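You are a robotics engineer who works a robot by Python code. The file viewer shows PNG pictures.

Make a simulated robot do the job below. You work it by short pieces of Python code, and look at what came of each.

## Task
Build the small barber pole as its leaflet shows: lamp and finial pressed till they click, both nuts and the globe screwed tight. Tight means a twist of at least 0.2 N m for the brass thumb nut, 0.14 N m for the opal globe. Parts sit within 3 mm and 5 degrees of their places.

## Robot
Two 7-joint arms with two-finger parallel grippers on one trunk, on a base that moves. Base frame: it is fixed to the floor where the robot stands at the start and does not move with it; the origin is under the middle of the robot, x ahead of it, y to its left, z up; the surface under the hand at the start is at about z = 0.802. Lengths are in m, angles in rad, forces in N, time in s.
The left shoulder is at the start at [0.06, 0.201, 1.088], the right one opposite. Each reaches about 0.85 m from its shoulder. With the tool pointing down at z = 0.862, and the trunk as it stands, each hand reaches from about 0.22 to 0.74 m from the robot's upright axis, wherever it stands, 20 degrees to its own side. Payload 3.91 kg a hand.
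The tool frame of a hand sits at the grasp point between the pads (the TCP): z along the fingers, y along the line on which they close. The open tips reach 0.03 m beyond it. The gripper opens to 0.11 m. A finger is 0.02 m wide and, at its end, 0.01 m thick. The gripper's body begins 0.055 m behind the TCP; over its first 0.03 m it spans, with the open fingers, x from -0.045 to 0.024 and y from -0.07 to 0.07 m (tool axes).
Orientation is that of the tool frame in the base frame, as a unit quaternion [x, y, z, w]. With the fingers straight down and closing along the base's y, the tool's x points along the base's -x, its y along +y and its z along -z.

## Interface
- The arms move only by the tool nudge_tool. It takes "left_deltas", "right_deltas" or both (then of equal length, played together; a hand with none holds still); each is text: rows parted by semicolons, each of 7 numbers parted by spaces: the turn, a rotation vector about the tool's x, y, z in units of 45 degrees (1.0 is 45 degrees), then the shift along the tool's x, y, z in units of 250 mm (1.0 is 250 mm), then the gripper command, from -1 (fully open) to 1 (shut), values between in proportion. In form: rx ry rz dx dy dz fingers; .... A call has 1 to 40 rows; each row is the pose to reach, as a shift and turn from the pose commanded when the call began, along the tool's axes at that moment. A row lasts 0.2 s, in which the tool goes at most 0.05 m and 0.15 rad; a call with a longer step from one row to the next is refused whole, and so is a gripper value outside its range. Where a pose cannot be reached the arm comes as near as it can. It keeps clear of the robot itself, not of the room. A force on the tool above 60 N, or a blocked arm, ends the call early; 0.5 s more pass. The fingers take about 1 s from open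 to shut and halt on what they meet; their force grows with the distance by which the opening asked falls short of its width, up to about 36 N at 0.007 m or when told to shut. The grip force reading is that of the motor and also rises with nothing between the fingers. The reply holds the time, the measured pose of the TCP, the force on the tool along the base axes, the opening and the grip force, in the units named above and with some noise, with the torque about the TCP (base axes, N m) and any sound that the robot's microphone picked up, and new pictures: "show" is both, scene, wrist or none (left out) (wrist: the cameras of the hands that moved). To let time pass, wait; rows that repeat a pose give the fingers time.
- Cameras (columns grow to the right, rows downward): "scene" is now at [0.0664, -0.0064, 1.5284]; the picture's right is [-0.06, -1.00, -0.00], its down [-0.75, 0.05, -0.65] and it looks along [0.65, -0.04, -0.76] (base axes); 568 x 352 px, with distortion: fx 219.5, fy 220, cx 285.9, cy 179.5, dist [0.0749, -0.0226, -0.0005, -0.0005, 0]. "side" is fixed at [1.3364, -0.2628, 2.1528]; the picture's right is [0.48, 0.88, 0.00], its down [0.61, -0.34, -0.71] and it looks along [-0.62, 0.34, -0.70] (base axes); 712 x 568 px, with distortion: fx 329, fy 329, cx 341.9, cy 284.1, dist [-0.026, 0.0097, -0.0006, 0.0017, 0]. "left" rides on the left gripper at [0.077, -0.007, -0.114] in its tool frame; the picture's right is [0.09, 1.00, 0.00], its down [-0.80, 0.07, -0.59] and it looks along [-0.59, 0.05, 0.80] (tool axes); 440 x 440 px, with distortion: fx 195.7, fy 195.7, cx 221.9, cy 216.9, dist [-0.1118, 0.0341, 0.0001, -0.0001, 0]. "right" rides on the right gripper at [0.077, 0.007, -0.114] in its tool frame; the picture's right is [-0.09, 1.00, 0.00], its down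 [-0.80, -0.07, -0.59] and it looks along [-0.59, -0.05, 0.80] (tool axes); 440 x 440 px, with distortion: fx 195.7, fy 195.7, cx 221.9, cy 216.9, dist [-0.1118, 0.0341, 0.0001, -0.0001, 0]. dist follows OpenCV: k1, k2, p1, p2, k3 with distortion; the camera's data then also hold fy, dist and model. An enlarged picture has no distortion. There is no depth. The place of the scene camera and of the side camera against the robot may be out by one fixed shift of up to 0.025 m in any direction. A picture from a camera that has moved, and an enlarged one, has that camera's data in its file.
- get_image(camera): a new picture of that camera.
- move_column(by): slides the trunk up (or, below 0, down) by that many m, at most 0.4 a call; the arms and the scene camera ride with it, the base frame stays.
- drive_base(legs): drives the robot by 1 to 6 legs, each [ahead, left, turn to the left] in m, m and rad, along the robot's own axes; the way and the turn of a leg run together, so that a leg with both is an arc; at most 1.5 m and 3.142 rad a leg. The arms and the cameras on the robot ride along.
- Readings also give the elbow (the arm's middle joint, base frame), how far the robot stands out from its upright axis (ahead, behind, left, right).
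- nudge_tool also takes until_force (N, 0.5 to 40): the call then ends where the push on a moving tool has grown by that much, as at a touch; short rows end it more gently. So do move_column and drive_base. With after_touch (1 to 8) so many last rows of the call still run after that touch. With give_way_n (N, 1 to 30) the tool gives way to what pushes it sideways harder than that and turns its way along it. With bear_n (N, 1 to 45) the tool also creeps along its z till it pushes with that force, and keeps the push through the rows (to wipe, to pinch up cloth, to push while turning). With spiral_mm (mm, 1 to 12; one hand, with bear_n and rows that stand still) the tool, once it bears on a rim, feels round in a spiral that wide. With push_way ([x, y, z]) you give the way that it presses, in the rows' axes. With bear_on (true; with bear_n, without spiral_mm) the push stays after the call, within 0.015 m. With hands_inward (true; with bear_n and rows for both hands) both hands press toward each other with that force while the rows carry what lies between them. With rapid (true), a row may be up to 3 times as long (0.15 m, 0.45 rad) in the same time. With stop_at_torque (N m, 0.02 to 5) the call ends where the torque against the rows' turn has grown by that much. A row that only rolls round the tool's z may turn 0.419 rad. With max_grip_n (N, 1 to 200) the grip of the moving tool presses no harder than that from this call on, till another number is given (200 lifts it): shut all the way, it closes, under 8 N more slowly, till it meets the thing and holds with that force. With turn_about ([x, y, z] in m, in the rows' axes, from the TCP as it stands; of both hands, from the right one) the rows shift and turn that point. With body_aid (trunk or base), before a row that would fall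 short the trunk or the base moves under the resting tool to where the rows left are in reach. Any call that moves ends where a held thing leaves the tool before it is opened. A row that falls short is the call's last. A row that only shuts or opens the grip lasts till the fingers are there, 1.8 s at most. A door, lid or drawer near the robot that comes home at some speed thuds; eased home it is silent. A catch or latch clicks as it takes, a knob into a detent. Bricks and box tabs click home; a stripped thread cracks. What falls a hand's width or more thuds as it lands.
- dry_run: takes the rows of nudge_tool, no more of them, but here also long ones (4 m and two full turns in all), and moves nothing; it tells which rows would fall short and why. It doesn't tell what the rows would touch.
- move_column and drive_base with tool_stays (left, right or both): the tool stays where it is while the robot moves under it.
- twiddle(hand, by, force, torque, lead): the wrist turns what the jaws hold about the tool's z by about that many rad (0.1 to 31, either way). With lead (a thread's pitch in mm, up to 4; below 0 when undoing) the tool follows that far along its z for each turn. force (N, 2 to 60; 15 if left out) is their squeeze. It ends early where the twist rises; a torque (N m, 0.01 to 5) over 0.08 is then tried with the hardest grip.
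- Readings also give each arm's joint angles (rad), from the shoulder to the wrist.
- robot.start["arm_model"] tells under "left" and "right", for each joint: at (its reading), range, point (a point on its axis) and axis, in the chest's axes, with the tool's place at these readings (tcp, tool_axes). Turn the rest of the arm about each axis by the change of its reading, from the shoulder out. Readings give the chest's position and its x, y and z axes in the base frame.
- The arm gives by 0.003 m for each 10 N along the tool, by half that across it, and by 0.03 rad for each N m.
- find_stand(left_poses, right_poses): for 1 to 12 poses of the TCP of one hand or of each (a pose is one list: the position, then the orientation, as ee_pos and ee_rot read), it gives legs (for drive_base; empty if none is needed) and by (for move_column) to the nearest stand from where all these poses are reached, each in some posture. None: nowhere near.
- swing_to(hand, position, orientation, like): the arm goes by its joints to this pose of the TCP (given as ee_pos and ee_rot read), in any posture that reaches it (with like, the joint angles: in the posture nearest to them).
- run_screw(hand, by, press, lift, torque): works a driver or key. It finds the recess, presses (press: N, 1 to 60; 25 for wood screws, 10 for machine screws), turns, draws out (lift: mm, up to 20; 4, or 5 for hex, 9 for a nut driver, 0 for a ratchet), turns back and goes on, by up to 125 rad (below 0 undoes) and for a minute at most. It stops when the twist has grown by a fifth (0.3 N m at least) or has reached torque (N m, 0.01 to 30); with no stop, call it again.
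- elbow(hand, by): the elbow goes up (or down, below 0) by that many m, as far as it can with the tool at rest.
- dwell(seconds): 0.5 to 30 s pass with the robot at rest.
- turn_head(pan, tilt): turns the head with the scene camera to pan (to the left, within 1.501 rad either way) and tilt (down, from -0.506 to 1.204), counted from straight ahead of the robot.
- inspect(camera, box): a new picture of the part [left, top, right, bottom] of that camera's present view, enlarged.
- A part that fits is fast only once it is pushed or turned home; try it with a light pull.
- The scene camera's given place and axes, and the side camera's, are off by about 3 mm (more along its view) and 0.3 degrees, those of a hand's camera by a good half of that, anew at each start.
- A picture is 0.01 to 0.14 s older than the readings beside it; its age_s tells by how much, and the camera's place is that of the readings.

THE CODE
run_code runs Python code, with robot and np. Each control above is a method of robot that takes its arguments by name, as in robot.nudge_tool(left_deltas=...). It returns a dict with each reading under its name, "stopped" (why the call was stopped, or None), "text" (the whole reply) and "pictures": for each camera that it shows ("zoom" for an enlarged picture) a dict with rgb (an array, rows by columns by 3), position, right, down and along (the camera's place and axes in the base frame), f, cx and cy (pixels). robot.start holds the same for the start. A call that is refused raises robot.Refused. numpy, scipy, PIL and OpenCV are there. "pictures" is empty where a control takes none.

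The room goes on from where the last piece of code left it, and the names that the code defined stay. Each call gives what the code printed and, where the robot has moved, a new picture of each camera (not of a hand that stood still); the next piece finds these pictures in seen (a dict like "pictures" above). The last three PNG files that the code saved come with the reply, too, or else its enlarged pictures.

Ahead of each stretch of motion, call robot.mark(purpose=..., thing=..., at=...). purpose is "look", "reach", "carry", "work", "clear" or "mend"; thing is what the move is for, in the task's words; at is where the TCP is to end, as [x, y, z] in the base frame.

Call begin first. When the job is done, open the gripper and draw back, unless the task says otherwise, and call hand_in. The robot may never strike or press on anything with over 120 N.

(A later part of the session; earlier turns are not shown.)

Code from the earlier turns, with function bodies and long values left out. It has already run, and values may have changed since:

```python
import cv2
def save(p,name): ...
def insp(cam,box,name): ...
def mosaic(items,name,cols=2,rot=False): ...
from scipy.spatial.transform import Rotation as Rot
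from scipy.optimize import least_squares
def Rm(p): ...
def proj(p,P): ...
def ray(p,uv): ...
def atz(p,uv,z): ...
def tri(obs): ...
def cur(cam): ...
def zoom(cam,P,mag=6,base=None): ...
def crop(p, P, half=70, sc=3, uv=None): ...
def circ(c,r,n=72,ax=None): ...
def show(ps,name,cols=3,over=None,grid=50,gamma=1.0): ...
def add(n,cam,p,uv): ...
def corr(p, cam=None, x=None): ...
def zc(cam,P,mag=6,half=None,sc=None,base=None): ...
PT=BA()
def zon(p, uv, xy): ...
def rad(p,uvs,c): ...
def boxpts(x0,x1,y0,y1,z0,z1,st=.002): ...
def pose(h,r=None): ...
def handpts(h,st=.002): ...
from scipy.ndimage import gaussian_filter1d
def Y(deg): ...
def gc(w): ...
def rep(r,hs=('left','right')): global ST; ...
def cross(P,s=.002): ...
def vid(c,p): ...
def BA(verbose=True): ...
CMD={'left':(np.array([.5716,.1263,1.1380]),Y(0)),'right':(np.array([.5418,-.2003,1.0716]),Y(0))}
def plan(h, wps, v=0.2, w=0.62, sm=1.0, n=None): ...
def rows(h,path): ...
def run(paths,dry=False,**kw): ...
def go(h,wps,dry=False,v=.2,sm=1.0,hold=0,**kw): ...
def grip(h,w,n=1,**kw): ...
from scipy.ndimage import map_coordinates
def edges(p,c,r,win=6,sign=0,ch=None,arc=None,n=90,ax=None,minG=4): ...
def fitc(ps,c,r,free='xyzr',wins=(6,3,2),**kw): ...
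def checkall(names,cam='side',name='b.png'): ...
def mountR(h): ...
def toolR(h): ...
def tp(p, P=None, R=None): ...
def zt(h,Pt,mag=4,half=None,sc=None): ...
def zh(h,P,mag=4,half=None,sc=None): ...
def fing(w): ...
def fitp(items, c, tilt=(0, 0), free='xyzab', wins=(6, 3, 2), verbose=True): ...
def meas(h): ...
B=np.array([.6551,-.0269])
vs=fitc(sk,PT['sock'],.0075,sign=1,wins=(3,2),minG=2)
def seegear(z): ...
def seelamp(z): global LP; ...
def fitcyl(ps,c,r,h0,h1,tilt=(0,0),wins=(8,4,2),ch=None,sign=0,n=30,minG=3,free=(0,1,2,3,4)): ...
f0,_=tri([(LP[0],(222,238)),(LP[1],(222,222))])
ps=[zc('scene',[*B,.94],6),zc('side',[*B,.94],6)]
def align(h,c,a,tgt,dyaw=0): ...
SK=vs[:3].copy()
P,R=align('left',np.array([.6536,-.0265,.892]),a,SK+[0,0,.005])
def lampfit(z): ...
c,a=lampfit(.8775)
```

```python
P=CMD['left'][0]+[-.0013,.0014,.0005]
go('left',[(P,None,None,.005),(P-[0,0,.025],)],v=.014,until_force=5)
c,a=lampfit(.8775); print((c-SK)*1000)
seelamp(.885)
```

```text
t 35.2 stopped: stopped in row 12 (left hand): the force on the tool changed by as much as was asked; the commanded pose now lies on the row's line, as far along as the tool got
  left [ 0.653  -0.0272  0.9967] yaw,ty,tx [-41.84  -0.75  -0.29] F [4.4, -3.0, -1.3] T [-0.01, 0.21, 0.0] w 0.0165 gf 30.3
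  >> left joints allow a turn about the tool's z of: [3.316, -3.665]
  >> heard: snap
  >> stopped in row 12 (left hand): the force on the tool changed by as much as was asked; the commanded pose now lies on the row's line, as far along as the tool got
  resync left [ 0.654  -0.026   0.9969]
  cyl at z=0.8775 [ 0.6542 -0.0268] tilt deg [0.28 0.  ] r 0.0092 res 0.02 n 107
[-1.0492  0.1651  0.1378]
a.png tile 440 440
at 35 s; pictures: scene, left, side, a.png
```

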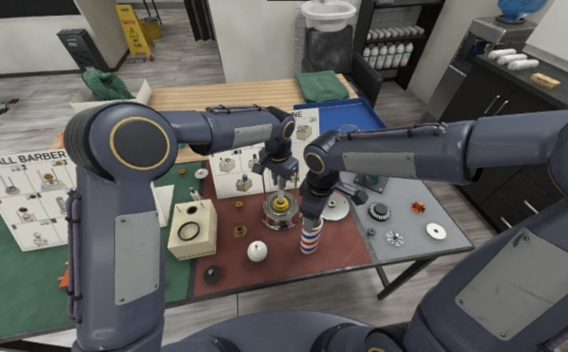

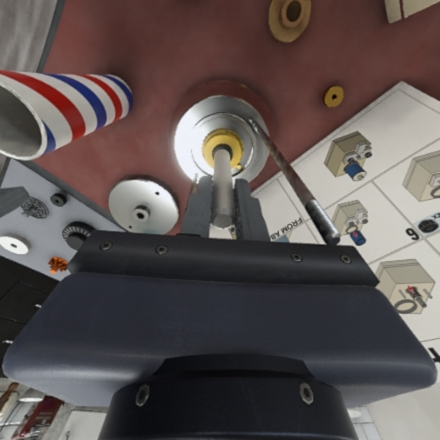

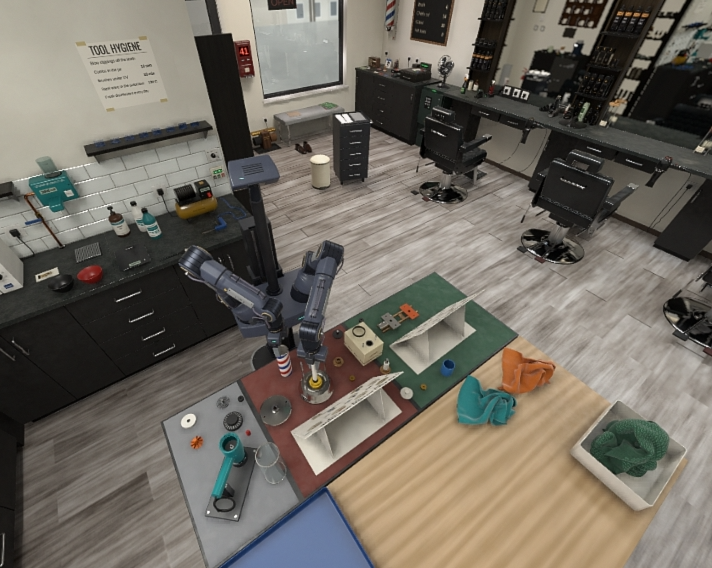

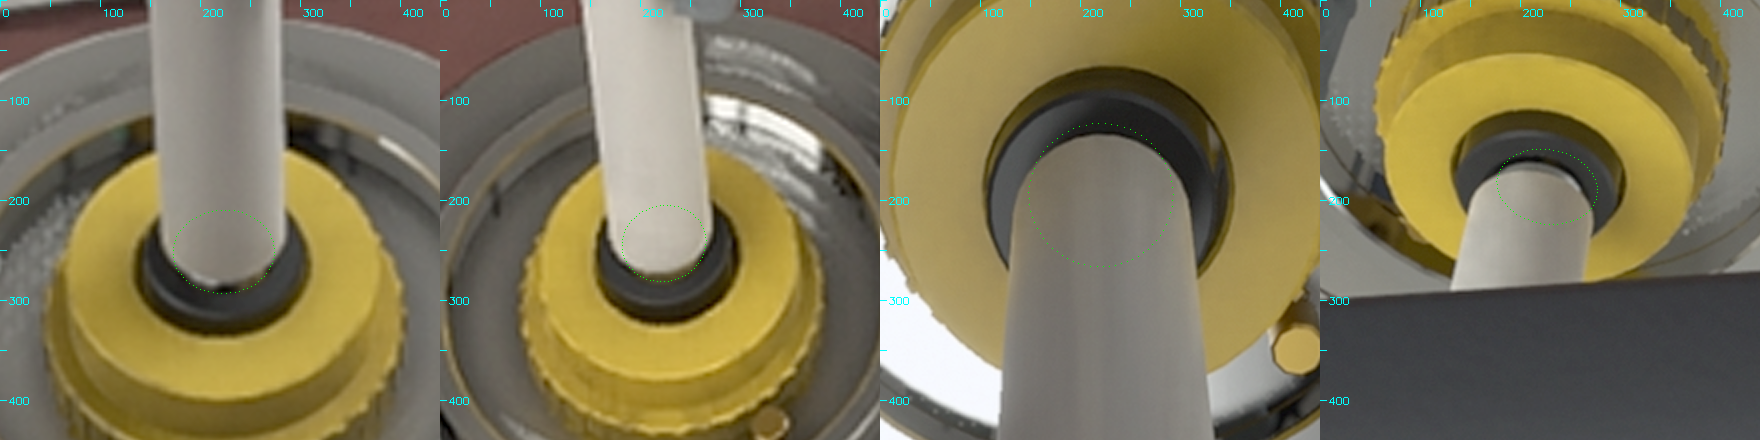

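```python
P=CMD['left'][0]
robot.mark(purpose='work',thing='lamp',at=list(P+[0,0,.0015]))
go('left',[(P+[.0006,-.0004,.0014],)],v=.004,hold=3)
seelamp(.885)
```

```text
t 36.7 stopped: None
  left [ 0.6531 -0.0272  0.9967] yaw,ty,tx [-41.73  -0.49  -0.31] F [1.5, -2.2, -4.4] T [-0.05, 0.09, 0.0] w 0.0165 gf 30.5
  >> left_mean force: [1.73, -2.71, -4.7]
  >> right_mean force: [0.11, 0.1, -0.19]
  >> left joints allow a turn about the tool's z of: [3.316, -3.665]
  meas-cmd mm left [-0.5  0.4 -1.4]
a.png tile 440 440
at 37 s; pictures: scene, side, a.png
```

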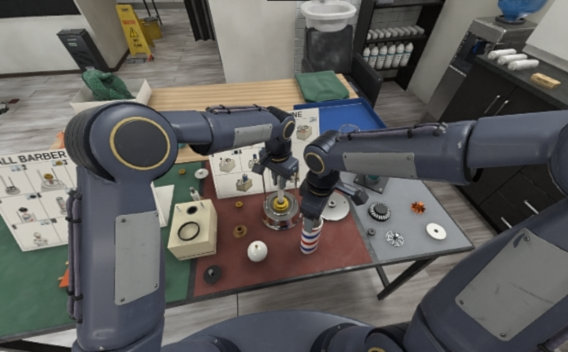

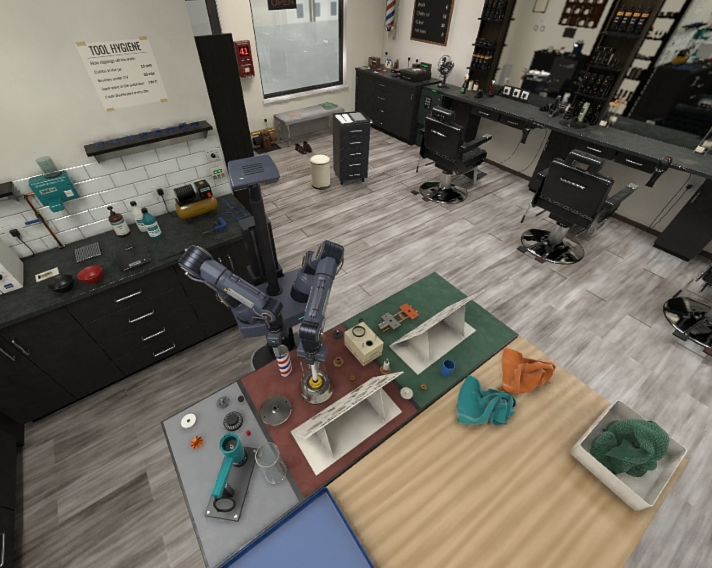

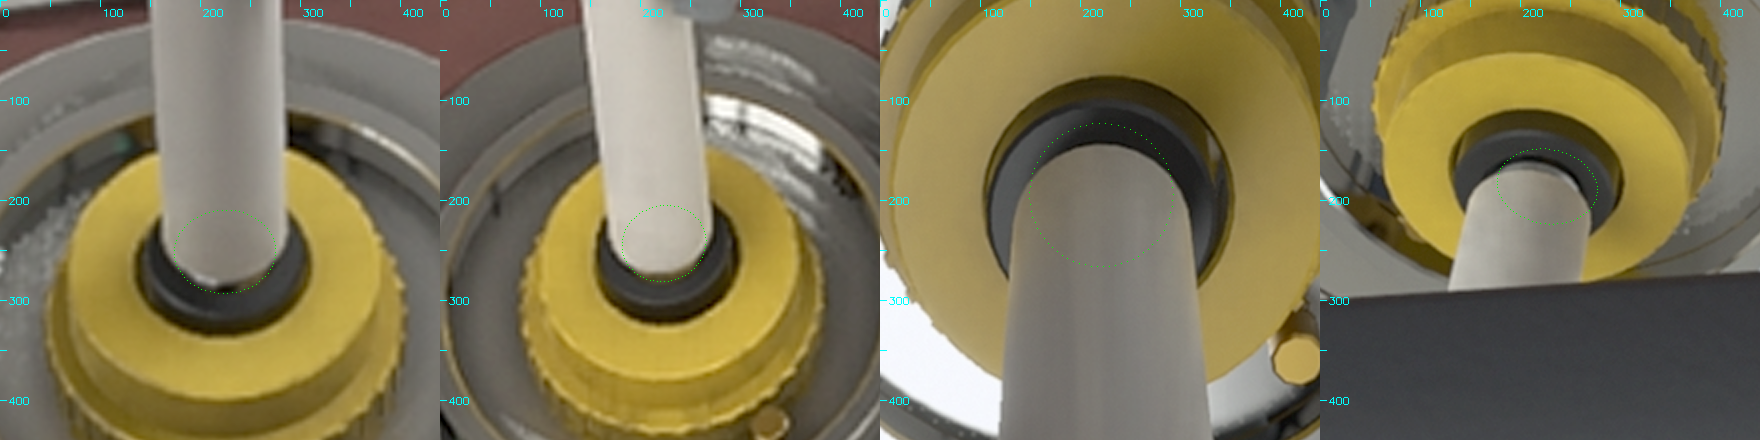

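```python
p=zh('right',PT['drumtop'],4); vd=fitc([p],PT['drumtop'],.024,'xyr',wins=(14,5,2),sign=1); print(CMD['right'][0])
P=CMD['left'][0]; cp=PT['cap']
robot.mark(purpose='clear',thing='lamp',at=[cp[0],cp[1],.89])
run({'left':[(P-[0,0,.001],CMD['left'][1],.034)]})
pl=plan('left',[([*P[:2],1.04],None,None,.1),([*P[:2],1.125],),([.56,.07,1.125],Y(-30)),([.45,.19,1.0],Y(-15)),([cp[0],cp[1],.885],None,.034,.14)],v=.22)
run({'left':pl},dry=True); run({'left':pl})
p=zh('right',PT['drumtop'],4); vd=fitc([p],PT['drumtop'],.024,'xyr',wins=(14,5,2),sign=1)
c,a=lampfit(.8775)
p2=zh('left',cp,4)
show([p,p2],'a.png',over=[circ(vd[:3],vd[3]),circ(cp,.005)])
```

```text
fit [ 0.5181 -0.1124  0.9724  0.024 ] med res mm 0.01 [90]
[ 0.515 -0.113  1.025]
t 37.4 stopped: None
  left [ 0.6527 -0.0265  0.9982] yaw,ty,tx [-41.73  -0.49  -0.31] F [-0.2, 0.5, -0.2] T [0.01, 0.01, 0.0] w 0.0339 gf 0.0
  >> left joints allow a turn about the tool's z of: [3.316, -3.665]
  meas-cmd mm left [-2.   0.6  0.9]
18 rows: every row is in reach
t 41.5 stopped: None
  left [0.4487 0.1951 0.8867] yaw,ty,tx [-15.29   0.11   0.02] F [0.0, -0.3, -0.4] T [-0.02, 0.0, 0.0] w 0.0339 gf 0.1
  >> left joints allow a turn about the tool's z of: [3.84, -4.363]
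  meas-cmd mm left [0.2 2.7 1.8]
  fit [ 0.5184 -0.1132  0.9724  0.024 ] med res mm 0.01 [90]
  cyl at z=0.8775 [ 0.6545 -0.027 ] tilt deg [ 0.62 -0.11] r 0.0092 res 0.05 n 120
a.png tile 440 440
at 41 s; pictures: scene, left, side, a.png
```

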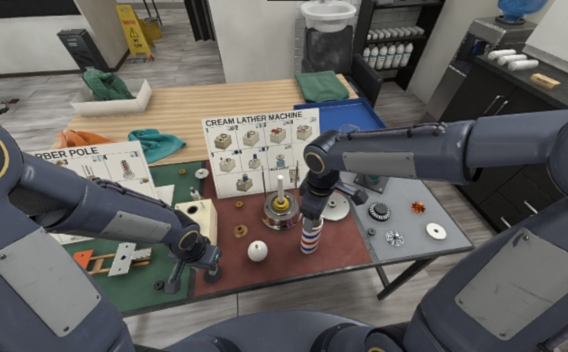

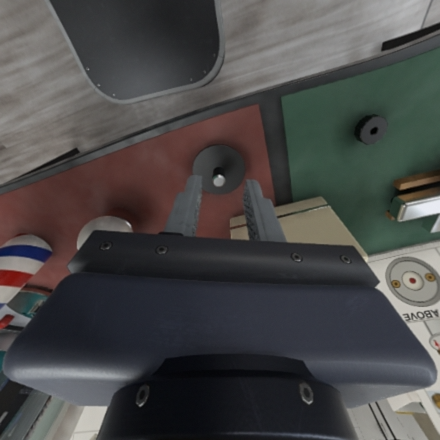

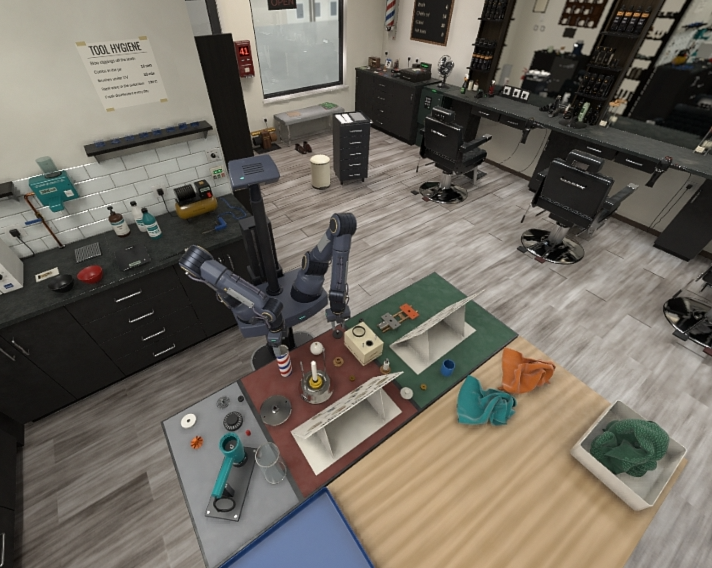

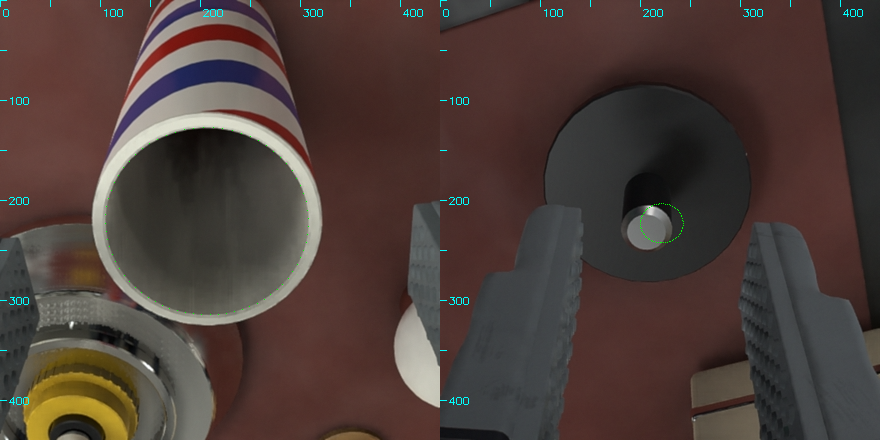

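```python
d=np.array([.5180,-.1128])
robot.mark(purpose='reach',thing='striped drum',at=[*d,.9625])
go('right',[([*d,1.01],),([*d,.9625],None,.07)],v=.08)
p=zt('right',[0,0,-.01],3); vd=fitc([p],[0,0,-.01],.024,'xyr',wins=(14,5,2),sign=1)
if np.hypot(*vd[:2])<.0025:
    grip('right',0,max_grip_n=20)
    p=zt('right',[0,0,-.01],3); vd=fitc([p],[0,0,-.01],.024,'xyr',wins=(14,5,2),sign=1)
show([p,zc('side',[*d,.9],6,110,2),zc('scene',[*d,.9],6,150,1.4667)],'a.png',over={0:[circ(vd[:3],vd[3])],1:[],2:[]})
```

```text
t 43.0 stopped: None
  right [ 0.5195 -0.1123  0.964 ] yaw,ty,tx [58.41  0.   -0.  ] F [-0.2, 0.4, -0.7] T [0.0, 0.02, 0.02] w 0.0694 gf 0.1
  >> right joints allow a turn about the tool's z of: [4.712, -3.316]
  meas-cmd mm right [ 1.5 -0.2  1.3]
  fit [ 0.0013  0.0007 -0.01    0.024 ] med res mm 0.02 [66]
t 44.4 stopped: None
  right [ 0.5193 -0.1125  0.9645] yaw,ty,tx [58.41 -0.1   0.06] F [-0.8, 0.3, 1.1] T [-0.03, -0.02, 0.01] w 0.0537 gf 17.4
  >> left_mean force: [-0.17, -0.14, 0.12]
  >> right_mean force: [0.11, 0.09, 0.13]
  >> right joints allow a turn about the tool's z of: [4.712, -3.316]
  meas-cmd mm right [ 1.2 -0.2  1.9]
  fit [ 0.0014 -0.     -0.01    0.0239] med res mm 0.03 [57]
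a.png tile 440 440
at 44 s; pictures: scene, right, side, a.png
```

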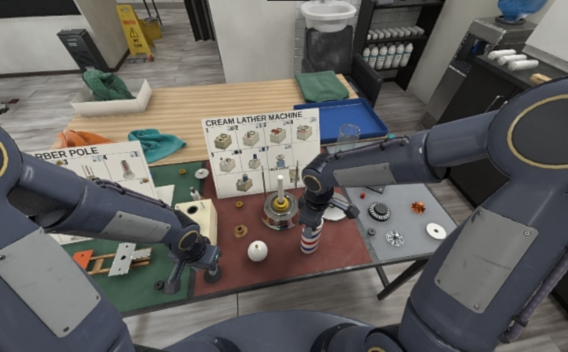

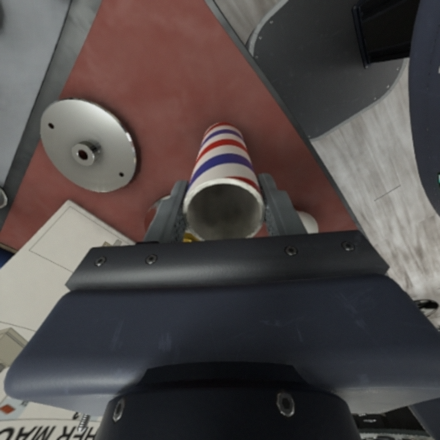

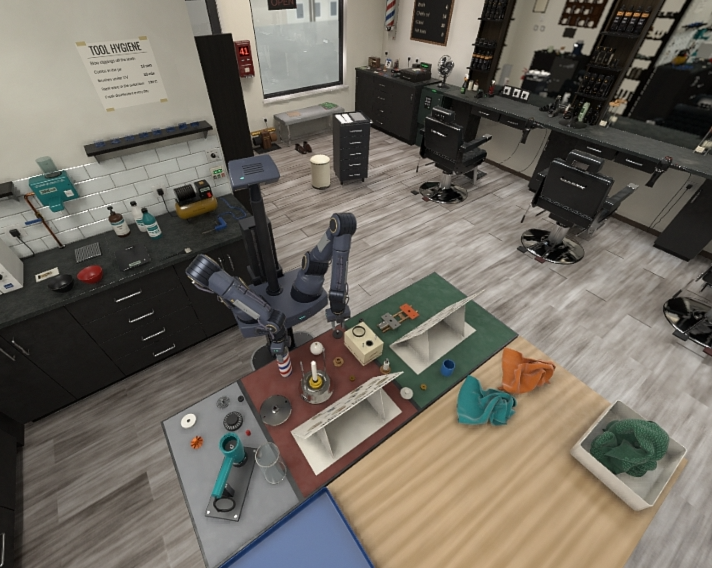

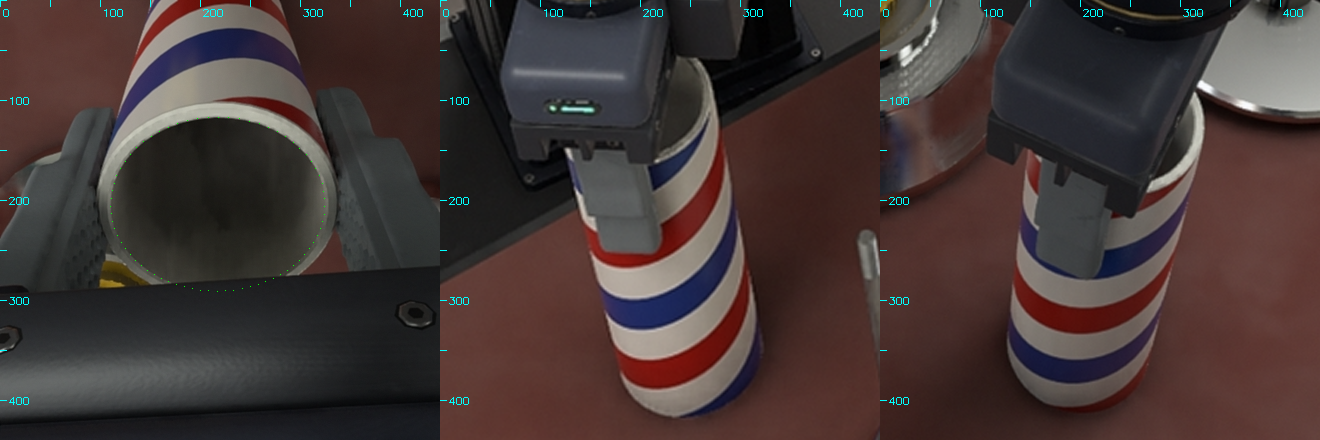

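```python
t=B+[.001,-.0015]
robot.mark(purpose='carry',thing='striped drum',at=[*t,1.022])
wp=[([*d,1.0],None,None,.1),([.55,-.065,1.12],),([.585,-.039,1.195],),([*t,1.195],None,None,.11),([*t,1.043],None,None,.1)]
go('right',wp,dry=True); go('right',wp,v=.18)
def drumfit(zb):
    global DP
    DP=[zc('scene',[*B,zb+.045],6),zc('side',[*B,zb+.045],6)]
    c,a=fitcyl(DP,[*B,zb],.027,.01,.10,wins=(8,4,2))
    show([crop(p,[*B,zb+.045],140,2) for p in DP],'a.png',over=[circ(c,.027,ax=a),circ(c+a*.1,.027,ax=a)]); return c,a
c,a=drumfit(.883); print((c-SK)*1000)
```

```text
21 rows: every row is in reach
t 49.0 stopped: None
  right [ 0.6546 -0.0294  1.0425] yaw,ty,tx [58.41 -0.2   0.11] F [0.6, 0.5, -1.0] T [0.0, 0.02, 0.0] w 0.0537 gf 16.9
  >> right joints allow a turn about the tool's z of: [4.189, -2.967]
  meas-cmd mm right [-1.7 -0.9  0.6]
  cyl at z=0.8830 [ 0.6485 -0.0264] tilt deg [ 1.7 -0.4] r 0.0268 res 0.30 n 120
a.png tile 560 560
[-6.7683  0.5568  5.6378]
at 49 s; pictures: scene, right, side, a.png
```

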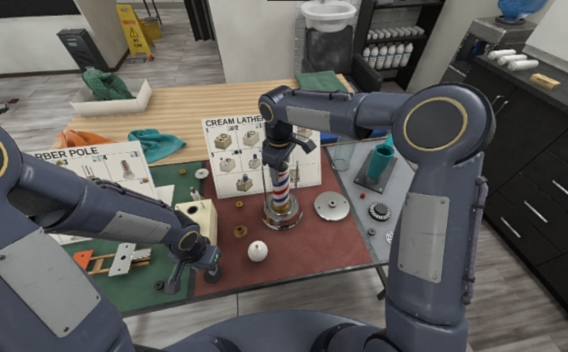

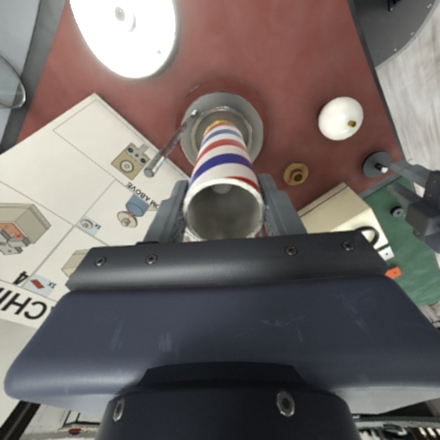

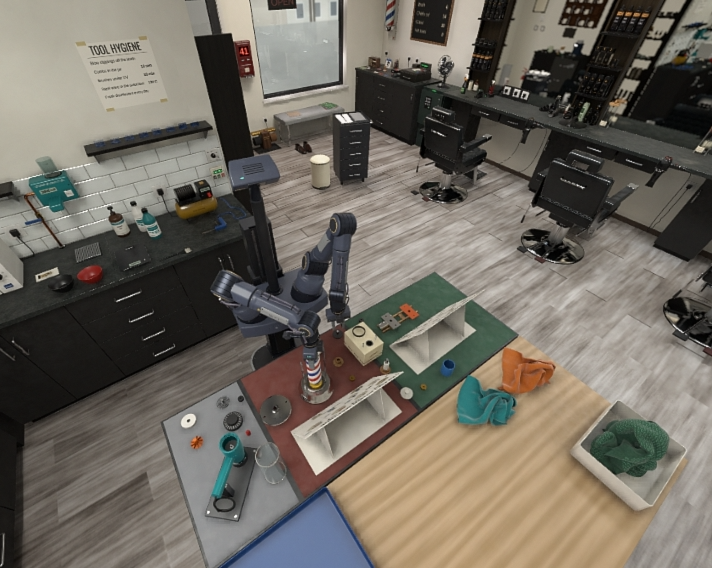

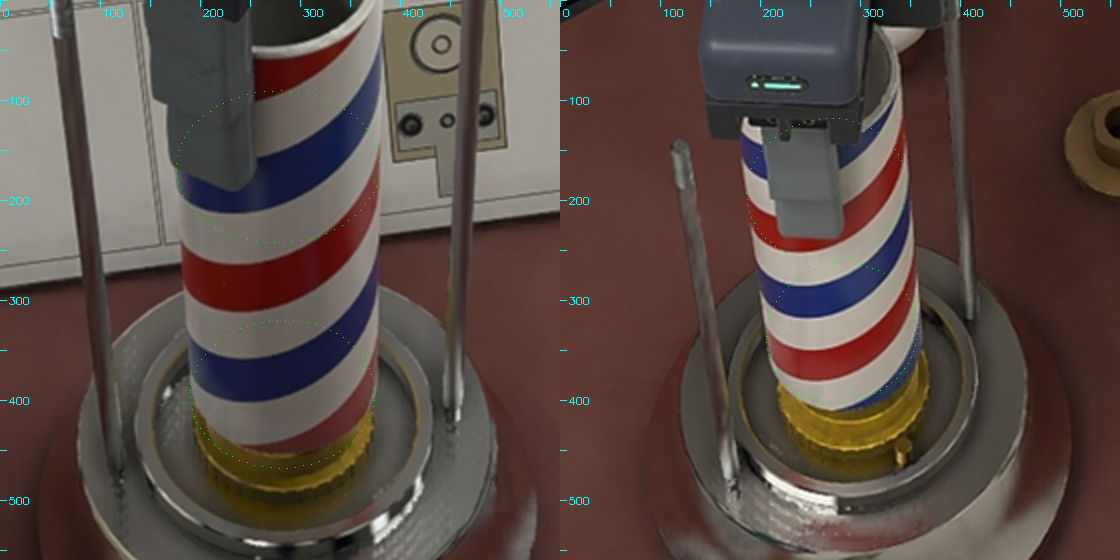

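```python
low=lambda u,n: n[1]>.35
c,_=fitp([(p,.027,0,dict(sign=1,ch=[0,1,-1],arc=low,n=180,minG=2)) for p in DP],[*B,.883],free='xyz',wins=(6,4,2))
print((c-SK)*1000)
c2,a=fitcyl(DP,c,.027,.005,.11,wins=(2.5,2,1.5),n=60,minG=8); print((c2-SK)*1000)
ph=zh('right',[*B,.88],6)
o=[circ(c,.027,144),circ(c+[0,0,.1],.027),circ([*SK[:2],.8525],.027)]
show([crop(p,c,70,4) for p in DP]+[ph],'a.png',over={0:o,1:o,2:[]})
```

```text
pose [ 0.6531 -0.0271  0.8837] tilt deg [0. 0.] dr 0.0000 res 0.13 [71, 66]
[-2.1763 -0.1504  6.3112]
  cyl at z=0.8837 [ 0.6526 -0.027 ] tilt deg [ 0.09 -0.  ] r 0.0273 res 0.18 n 229
[-2.6401 -0.0702  6.3112]
a.png tile 560 560
at 49 s; pictures: a.png
```

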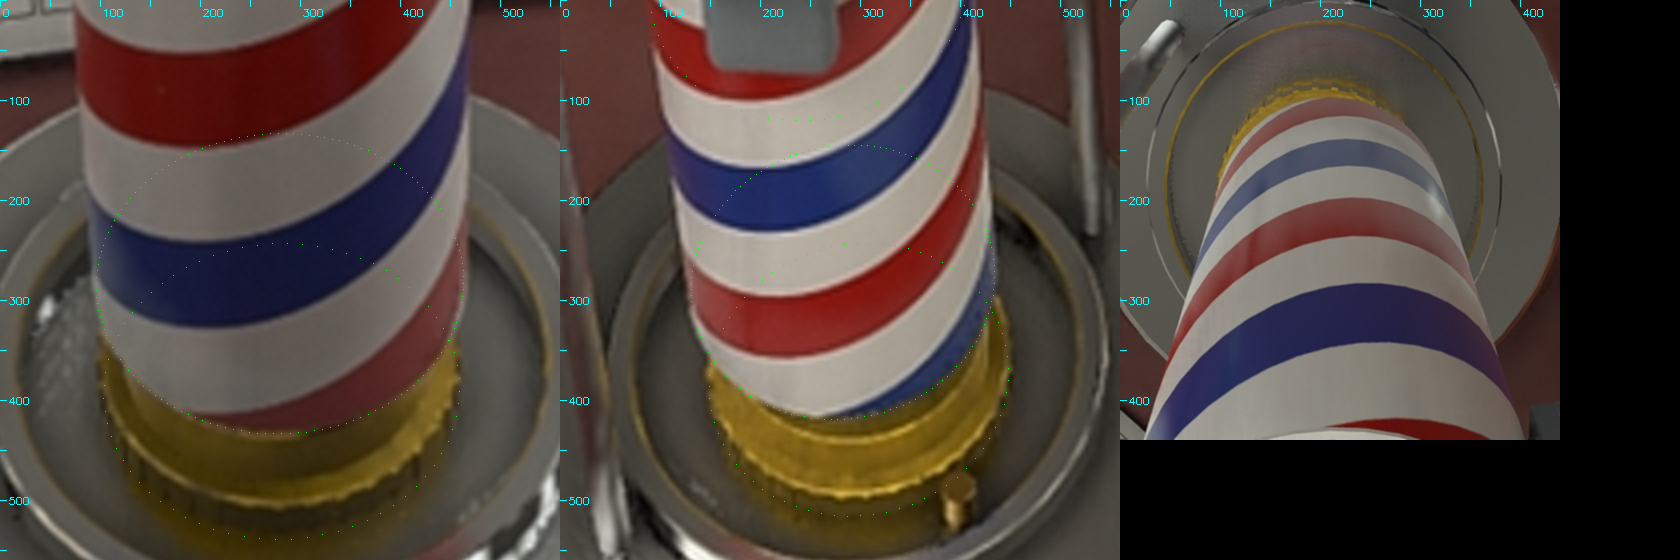

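```python
P=CMD['right'][0]+[.0018,.0001,-.006]
go('right',[(P,),(P-[0,0,.021],)],v=.016,until_force=4)
def drumrim(z):
    global DP
    DP=[zc('scene',[*B,z+.03],6),zc('side',[*B,z+.03],6)]
    c,_=fitp([(p,.027,0,dict(sign=1,ch=[0,1,-1],arc=low,n=180,minG=2)) for p in DP],[*B,z],free='xyz',wins=(6,4,2)); print((c-SK)*1000)
    o=[circ(c,.027,144)]
    show([crop(p,c,70,4) for p in DP]+[zh('right',[*B,.88],6)],'a.png',over={0:o,1:o,2:[]}); return c
c=drumrim(CMD['right'][0][2]-.159)
```

```text
t 50.9 stopped: stopped in row 7 (right hand): the force on the tool changed by as much as was asked; the commanded pose now lies on the row's line, as far along as the tool got
  right [ 0.6565 -0.0293  1.0337] yaw,ty,tx [58.41 -0.1   0.06] F [0.0, -0.4, -1.0] T [0.05, -0.03, -0.02] w 0.0537 gf 17.4
  >> right joints allow a turn about the tool's z of: [4.189, -2.967]
  >> stopped in row 7 (right hand): the force on the tool changed by as much as was asked; the commanded pose now lies on the row's line, as far along as the tool got
  resync right [ 0.6566 -0.0295  1.034 ]
  pose [ 0.6553 -0.0273  0.8727] tilt deg [0. 0.] dr 0.0000 res 0.17 [72, 69]
[ 0.098  -0.3371 -4.6818]
a.png tile 560 560
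at 51 s; pictures: scene, right, side, a.png
```

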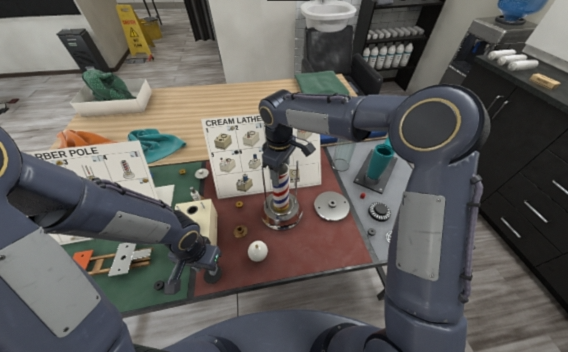

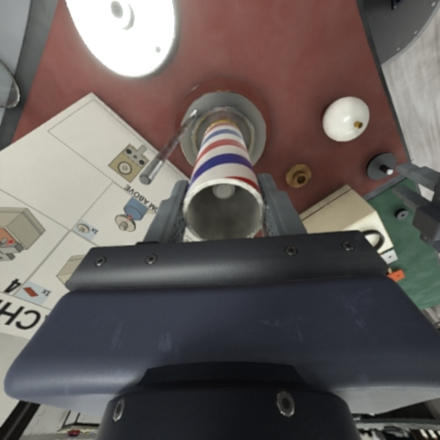

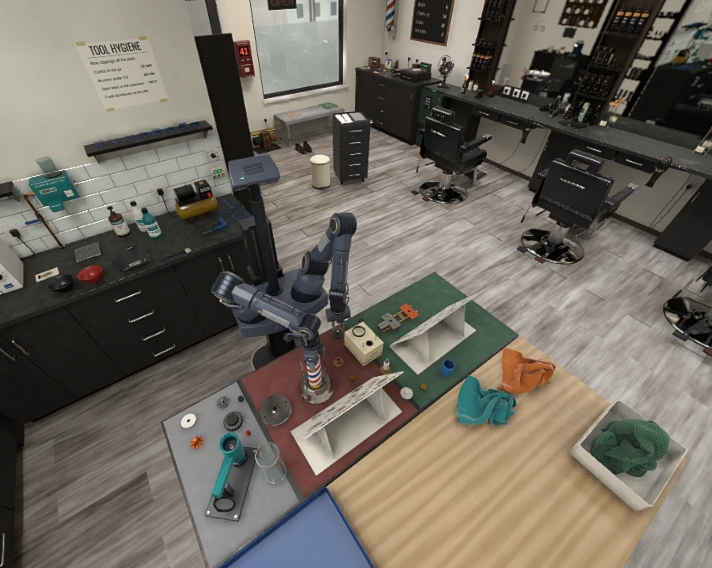

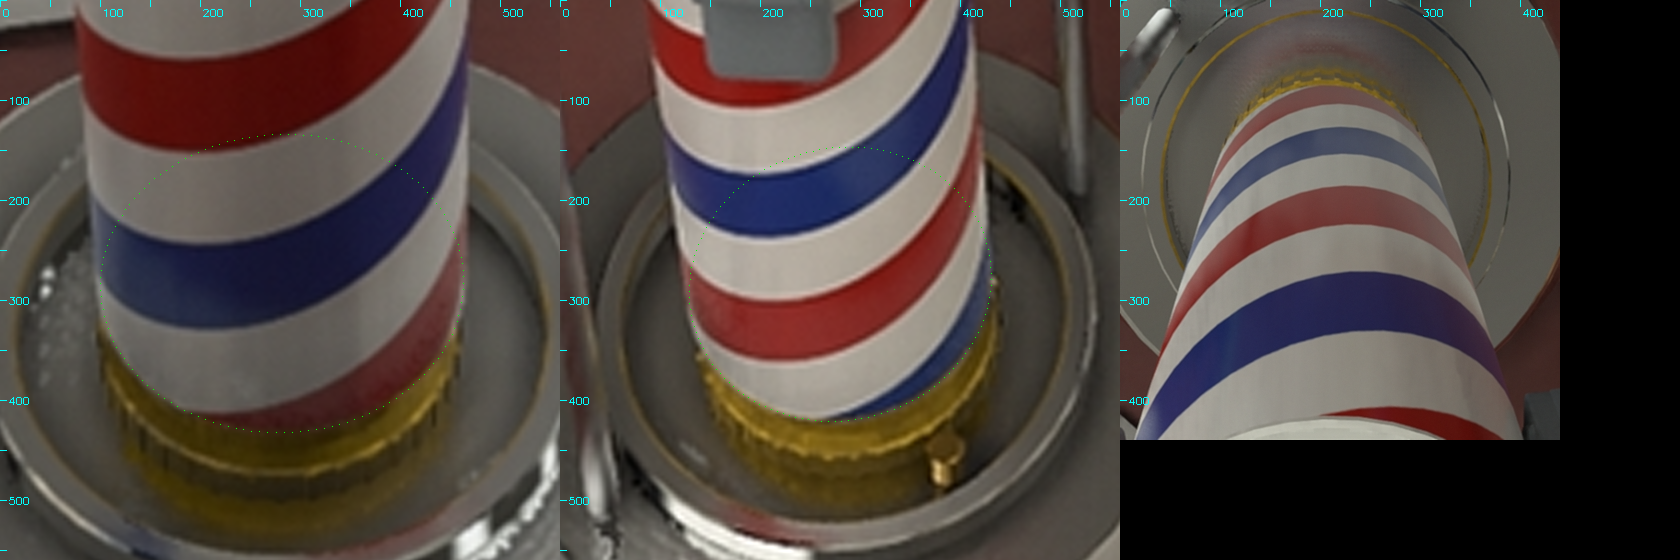

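```python
cg,_=fitp([(p,.023,0,dict(sign=-1,ch=[1,1,-1],n=120)) for p in LP[:2]],[*B,.8725],free='xyzr',wins=(10,6,4)); print((cg-SK)*1000)
for p in LP[:2]:
    fitp([(p,.023,0,dict(sign=-1,ch=[1,1,-1],n=120))],[*B,.8725],free='xyr',wins=(10,6,4))
for p in DP:
    fitp([(p,.027,0,dict(sign=1,ch=[0,1,-1],arc=low,n=180,minG=2))],[*B,.8725],free='xy',wins=(4,2))
c2,a=fitcyl(DP,c,.027,.005,.11,wins=(2.5,2,1.5),n=60,minG=8); print((c2-SK)*1000)
ph=zh('right',[*B,.87],6)
rg=fitc([ph],[*B,.8525],.0385,'xyr',wins=(12,5,2),ch=[1,1,-2],arc=lambda u,n:n[1]<.3,sign=1,minG=1)
up=lambda u,n:n[1]<-.35
fitp([(ph,.027,0,dict(sign=1,ch=[0,1,-1],arc=up,n=180,minG=1))],[*rg[:2],.8727],free='xy',wins=(8,4,2))
show([ph],'a.png',over=[circ(rg[:3],rg[3]),circ([*rg[:2],.8727],.027)],gamma=.7)
```

```text
pose [ 0.6559 -0.0268  0.8724] tilt deg [0. 0.] dr 0.0003 res 0.10 [105, 103]
[ 0.7123  0.1934 -4.9886]
  pose [ 0.6559 -0.0267  0.8725] tilt deg [0. 0.] dr 0.0004 res 0.08 [105]
  pose [ 0.6561 -0.0268  0.8725] tilt deg [0. 0.] dr 0.0003 res 0.08 [104]
  pose [ 0.6554 -0.027   0.8725] tilt deg [0. 0.] dr 0.0000 res 0.14 [72]
  pose [ 0.6552 -0.0275  0.8725] tilt deg [0. 0.] dr 0.0000 res 0.09 [69]
  cyl at z=0.8727 [ 0.6542 -0.0271] tilt deg [0.01 0.14] r 0.0274 res 0.18 n 229
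[-0.9871 -0.1596 -4.6818]
  fit [ 0.6573 -0.0289  0.8525  0.0408] med res mm 0.03 [52]
  pose [ 0.6562 -0.0309  0.8727] tilt deg [0. 0.] dr 0.0000 res 0.05 [59]
a.png tile 440 440
at 51 s; pictures: a.png
```

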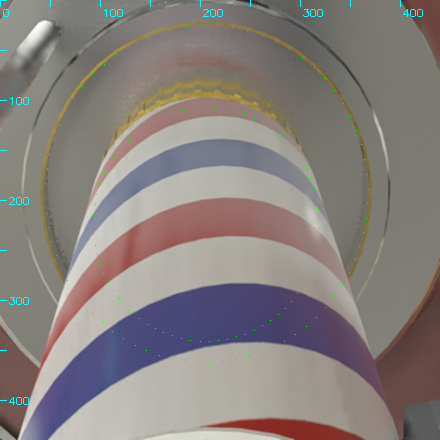

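```python
P=CMD['right'][0]+[.0008,.0006,.0003]
go('right',[(P,None,None,.003),(P-[0,0,.015],)],v=.012,until_force=4)
c=drumrim(CMD['right'][0][2]-.161)
```

```text
t 53.5 stopped: stopped in row 10 (right hand): the force on the tool changed by as much as was asked; the commanded pose now lies on the row's line, as far along as the tool got
  right [ 0.6578 -0.0272  1.0214] yaw,ty,tx [58.41 -0.1   0.06] F [0.2, -0.4, -0.2] T [-0.01, 0.01, 0.0] w 0.0537 gf 17.2
  >> right joints allow a turn about the tool's z of: [4.189, -2.967]
  >> stopped in row 10 (right hand): the force on the tool changed by as much as was asked; the commanded pose now lies on the row's line, as far along as the tool got
  resync right [ 0.6582 -0.0278  1.0213]
  pose [ 0.6566 -0.0258  0.8617] tilt deg [0. 0.] dr 0.0000 res 0.18 [69, 71]
[  1.3782   1.1107 -15.6973]
a.png tile 560 560
at 54 s; pictures: scene, right, side, a.png
```

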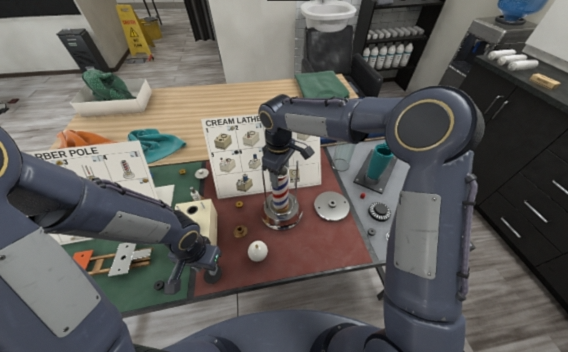

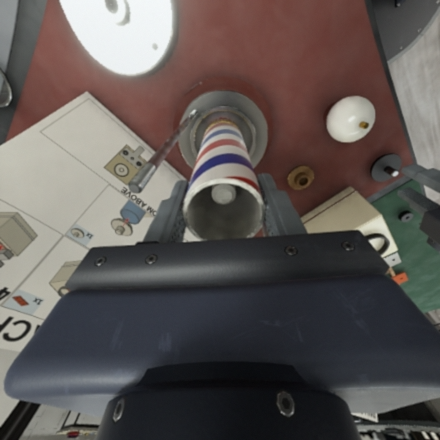

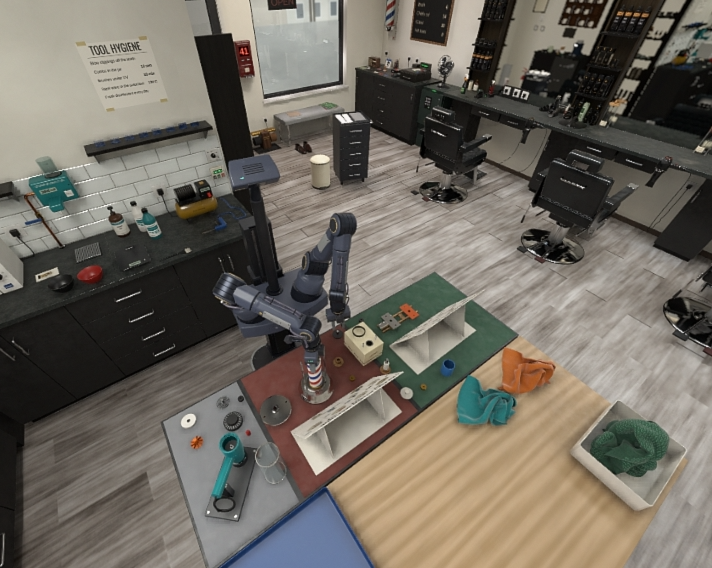

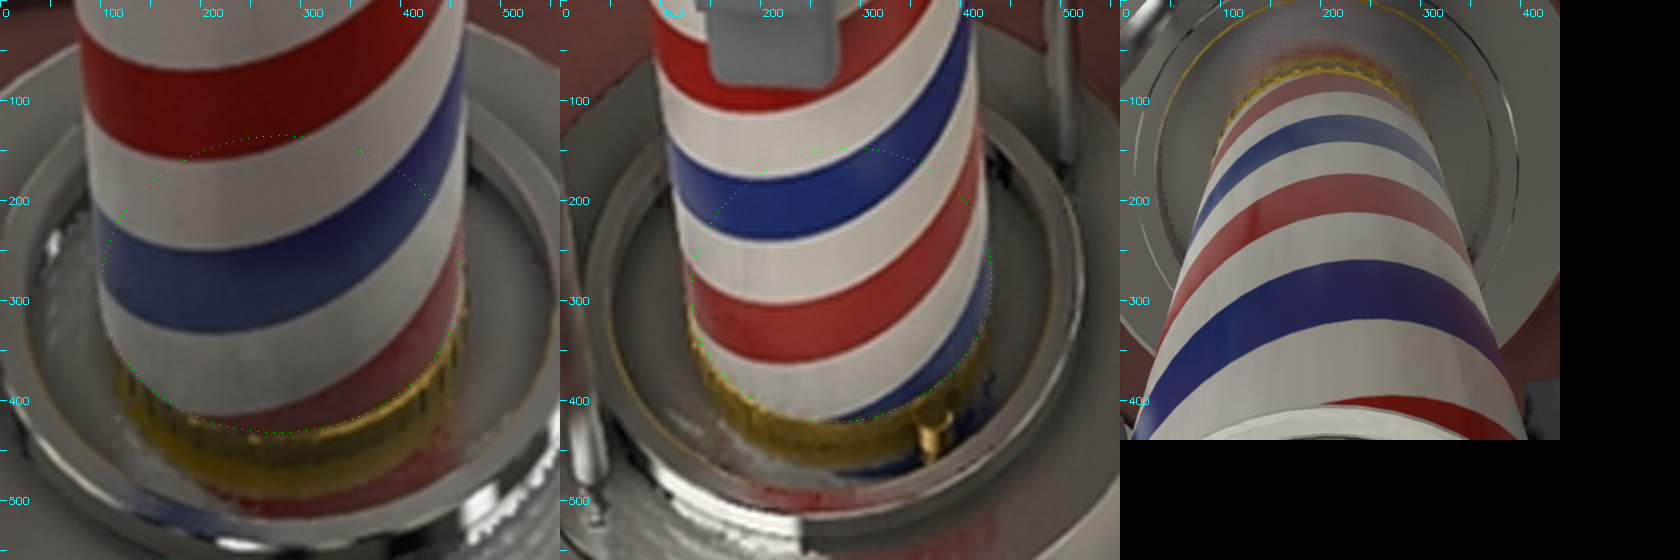

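```python
P=CMD['right'][0]+[-.0008,-.0006,0]; R=CMD['right'][1]
robot.mark(purpose='clear',thing='striped drum',at=[.68,-.30,1.11])
run({'right':[(P,R,0),(P,R,.066)]})
p2=zh('left',cp,6); c0=atz(p2,(220,220),cp[2])
vc=fitc([p2],cp+[.001,-.004,-.0205],.0265,'xyr',wins=(14,6,3),ch=[1,0,0],sign=1)
pr=plan('right',[([*P[:2],1.06],None,None,.1),([*P[:2],1.125],None,None,.15),([.66,-.12,1.13],None,.08),([.68,-.30,1.11],None,.10)])
pl=plan('left',[([*vc[:2],.875],None,None,.05),([*vc[:2],.8485],None,.03,.05)])
if np.linalg.norm(vc[:2]-cp[:2])<.007 and abs(vc[3]-.0265)<.001: run({'right':pr,'left':pl})
else: run({'right':pr})
p2=zt('left',[0,0,.025],4)
dt=np.array([*B,1.0318]); ps=[zc('scene',dt,6),zc('side',dt,6)]; vd=fitc(ps,dt,.024,sign=1)
show([p2]+[crop(p,dt,73,3) for p in ps],'a.png',over={0:[circ([0,0,.013],.005),circ([0,0,.0335],.0265)],1:[circ(vd[:3],vd[3])],2:[circ(vd[:3],vd[3])]},gamma=.7)
```

```text
t 54.4 stopped: None
  right [ 0.6569 -0.0277  1.0215] yaw,ty,tx [58.41 -0.1   0.06] F [0.3, -0.3, 0.1] T [-0.03, -0.01, -0.01] w 0.0656 gf 0.1
  >> right joints allow a turn about the tool's z of: [4.189, -2.967]
  meas-cmd mm right [-0.2  0.4  0.5]
  fit [0.4475 0.1886 0.8163 0.0268] med res mm 0.13 [71]
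t 57.5 stopped: None
  right [ 0.6794 -0.3021  1.109 ] yaw,ty,tx [58.51  0.   -0.  ] F [0.8, 0.5, 0.5] T [-0.05, 0.01, 0.01] w 0.0997 gf 0.0
  left [0.4471 0.1896 0.851 ] yaw,ty,tx [-15.17   0.    -0.  ] F [1.0, -0.7, -1.1] T [-0.02, 0.03, -0.01] w 0.0309 gf 0.2
  >> left joints allow a turn about the tool's z of: [4.014, -4.363]
  >> right joints allow a turn about the tool's z of: [4.189, -2.269]
  meas-cmd mm right [-0.6 -1.4 -0.6]
  meas-cmd mm left [-0.3  1.7  2.1]
  fit [ 0.6549 -0.0263  1.0312  0.0241] med res mm 0.09 [90, 90]
a.png tile 440 440
at 57 s; pictures: scene, right, left, side, a.png
```

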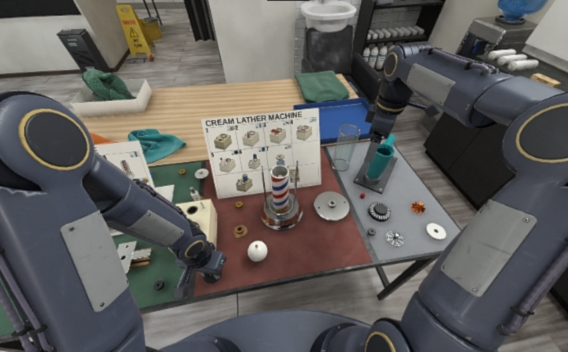

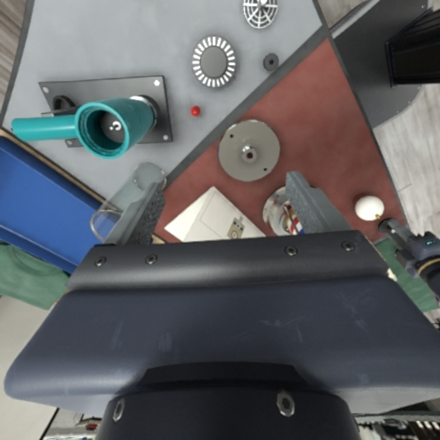

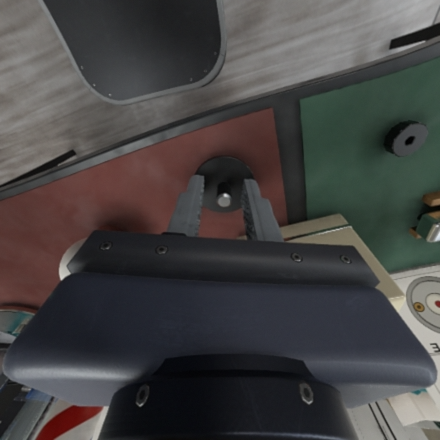

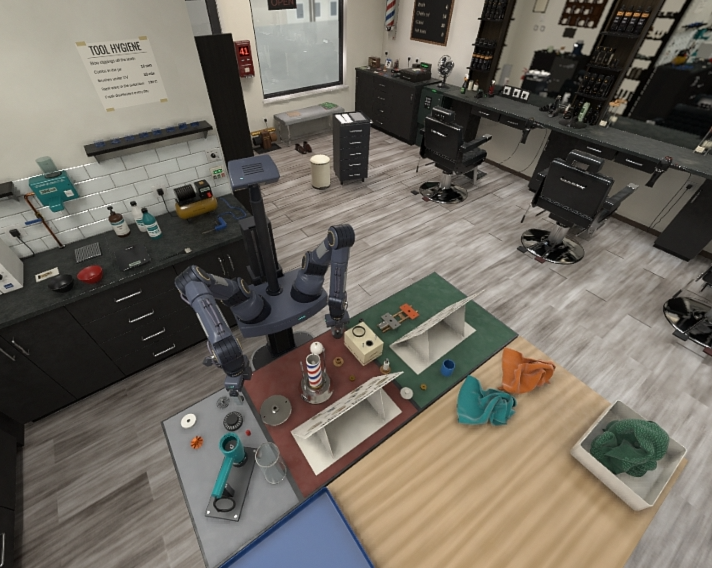

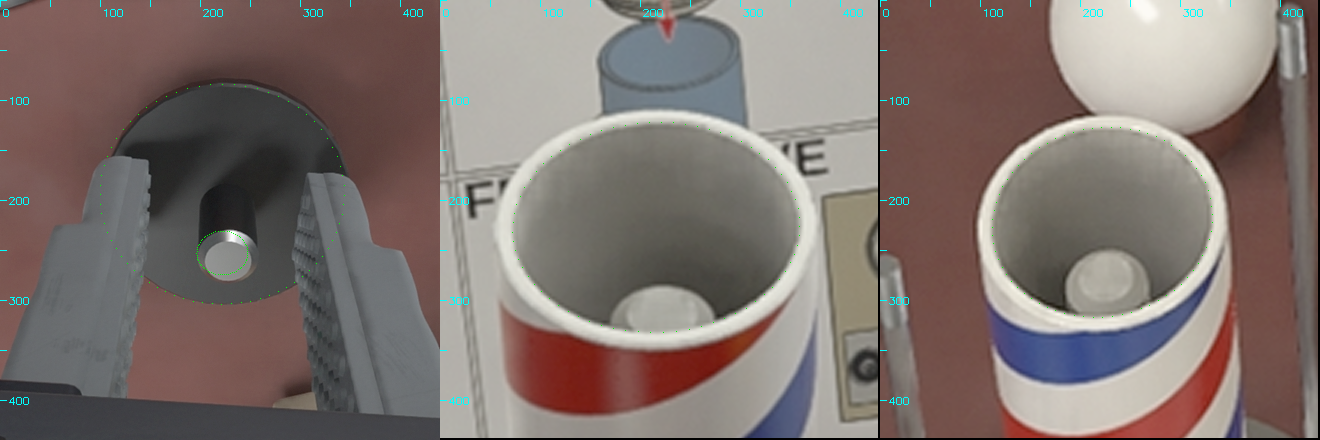

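```python
DT=vd[:3].copy()
robot.mark(purpose='reach',thing='black drum cap',at=list(CMD['left'][0]))
grip('left',0,max_grip_n=25)
P=CMD['left'][0]; t=DT[:2]+[.001,0]
robot.mark(purpose='carry',thing='black drum cap',at=[*t,1.07])
go('left',[(P+[0,0,.05],None,None,.12),([.45,.185,1.0],),([.575,.04,1.135],Y(-30)),([*t,1.135],Y(-35),None,.15),([*t,1.084],None,None,.07)],v=.22,hold=1)
def seecap(z):
    global CP
    q=np.array([*B,z]); CP=[zc('scene',q,6,70,4),zc('side',q,6,70,4),zh('left',q,3)]
    show(CP,'a.png',gamma=.6)
seecap(1.04)
```

```text
t 59.1 stopped: None
  left [0.447  0.1898 0.8512] yaw,ty,tx [-15.29   0.21   0.14] F [-0.2, 0.0, 1.0] T [0.03, -0.04, 0.04] w 0.0104 gf 22.1
  >> left_mean force: [0.2, -0.27, 1.02]
  >> right_mean force: [0.03, 0.05, -0.14]
  >> left joints allow a turn about the tool's z of: [4.014, -4.363]
  meas-cmd mm left [0.2 1.8 2.1]
t 63.9 stopped: None
  left [ 0.6529 -0.0244  1.0865] yaw,ty,tx [-35.28  -0.11  -0.03] F [-0.1, 0.1, 0.6] T [0.02, -0.01, -0.03] w 0.0104 gf 21.4
  >> left joints allow a turn about the tool's z of: [3.316, -3.665]
  meas-cmd mm left [-2.3  2.7  2.2]
a.png tile 560 560
at 64 s; pictures: scene, left, side, a.png
```

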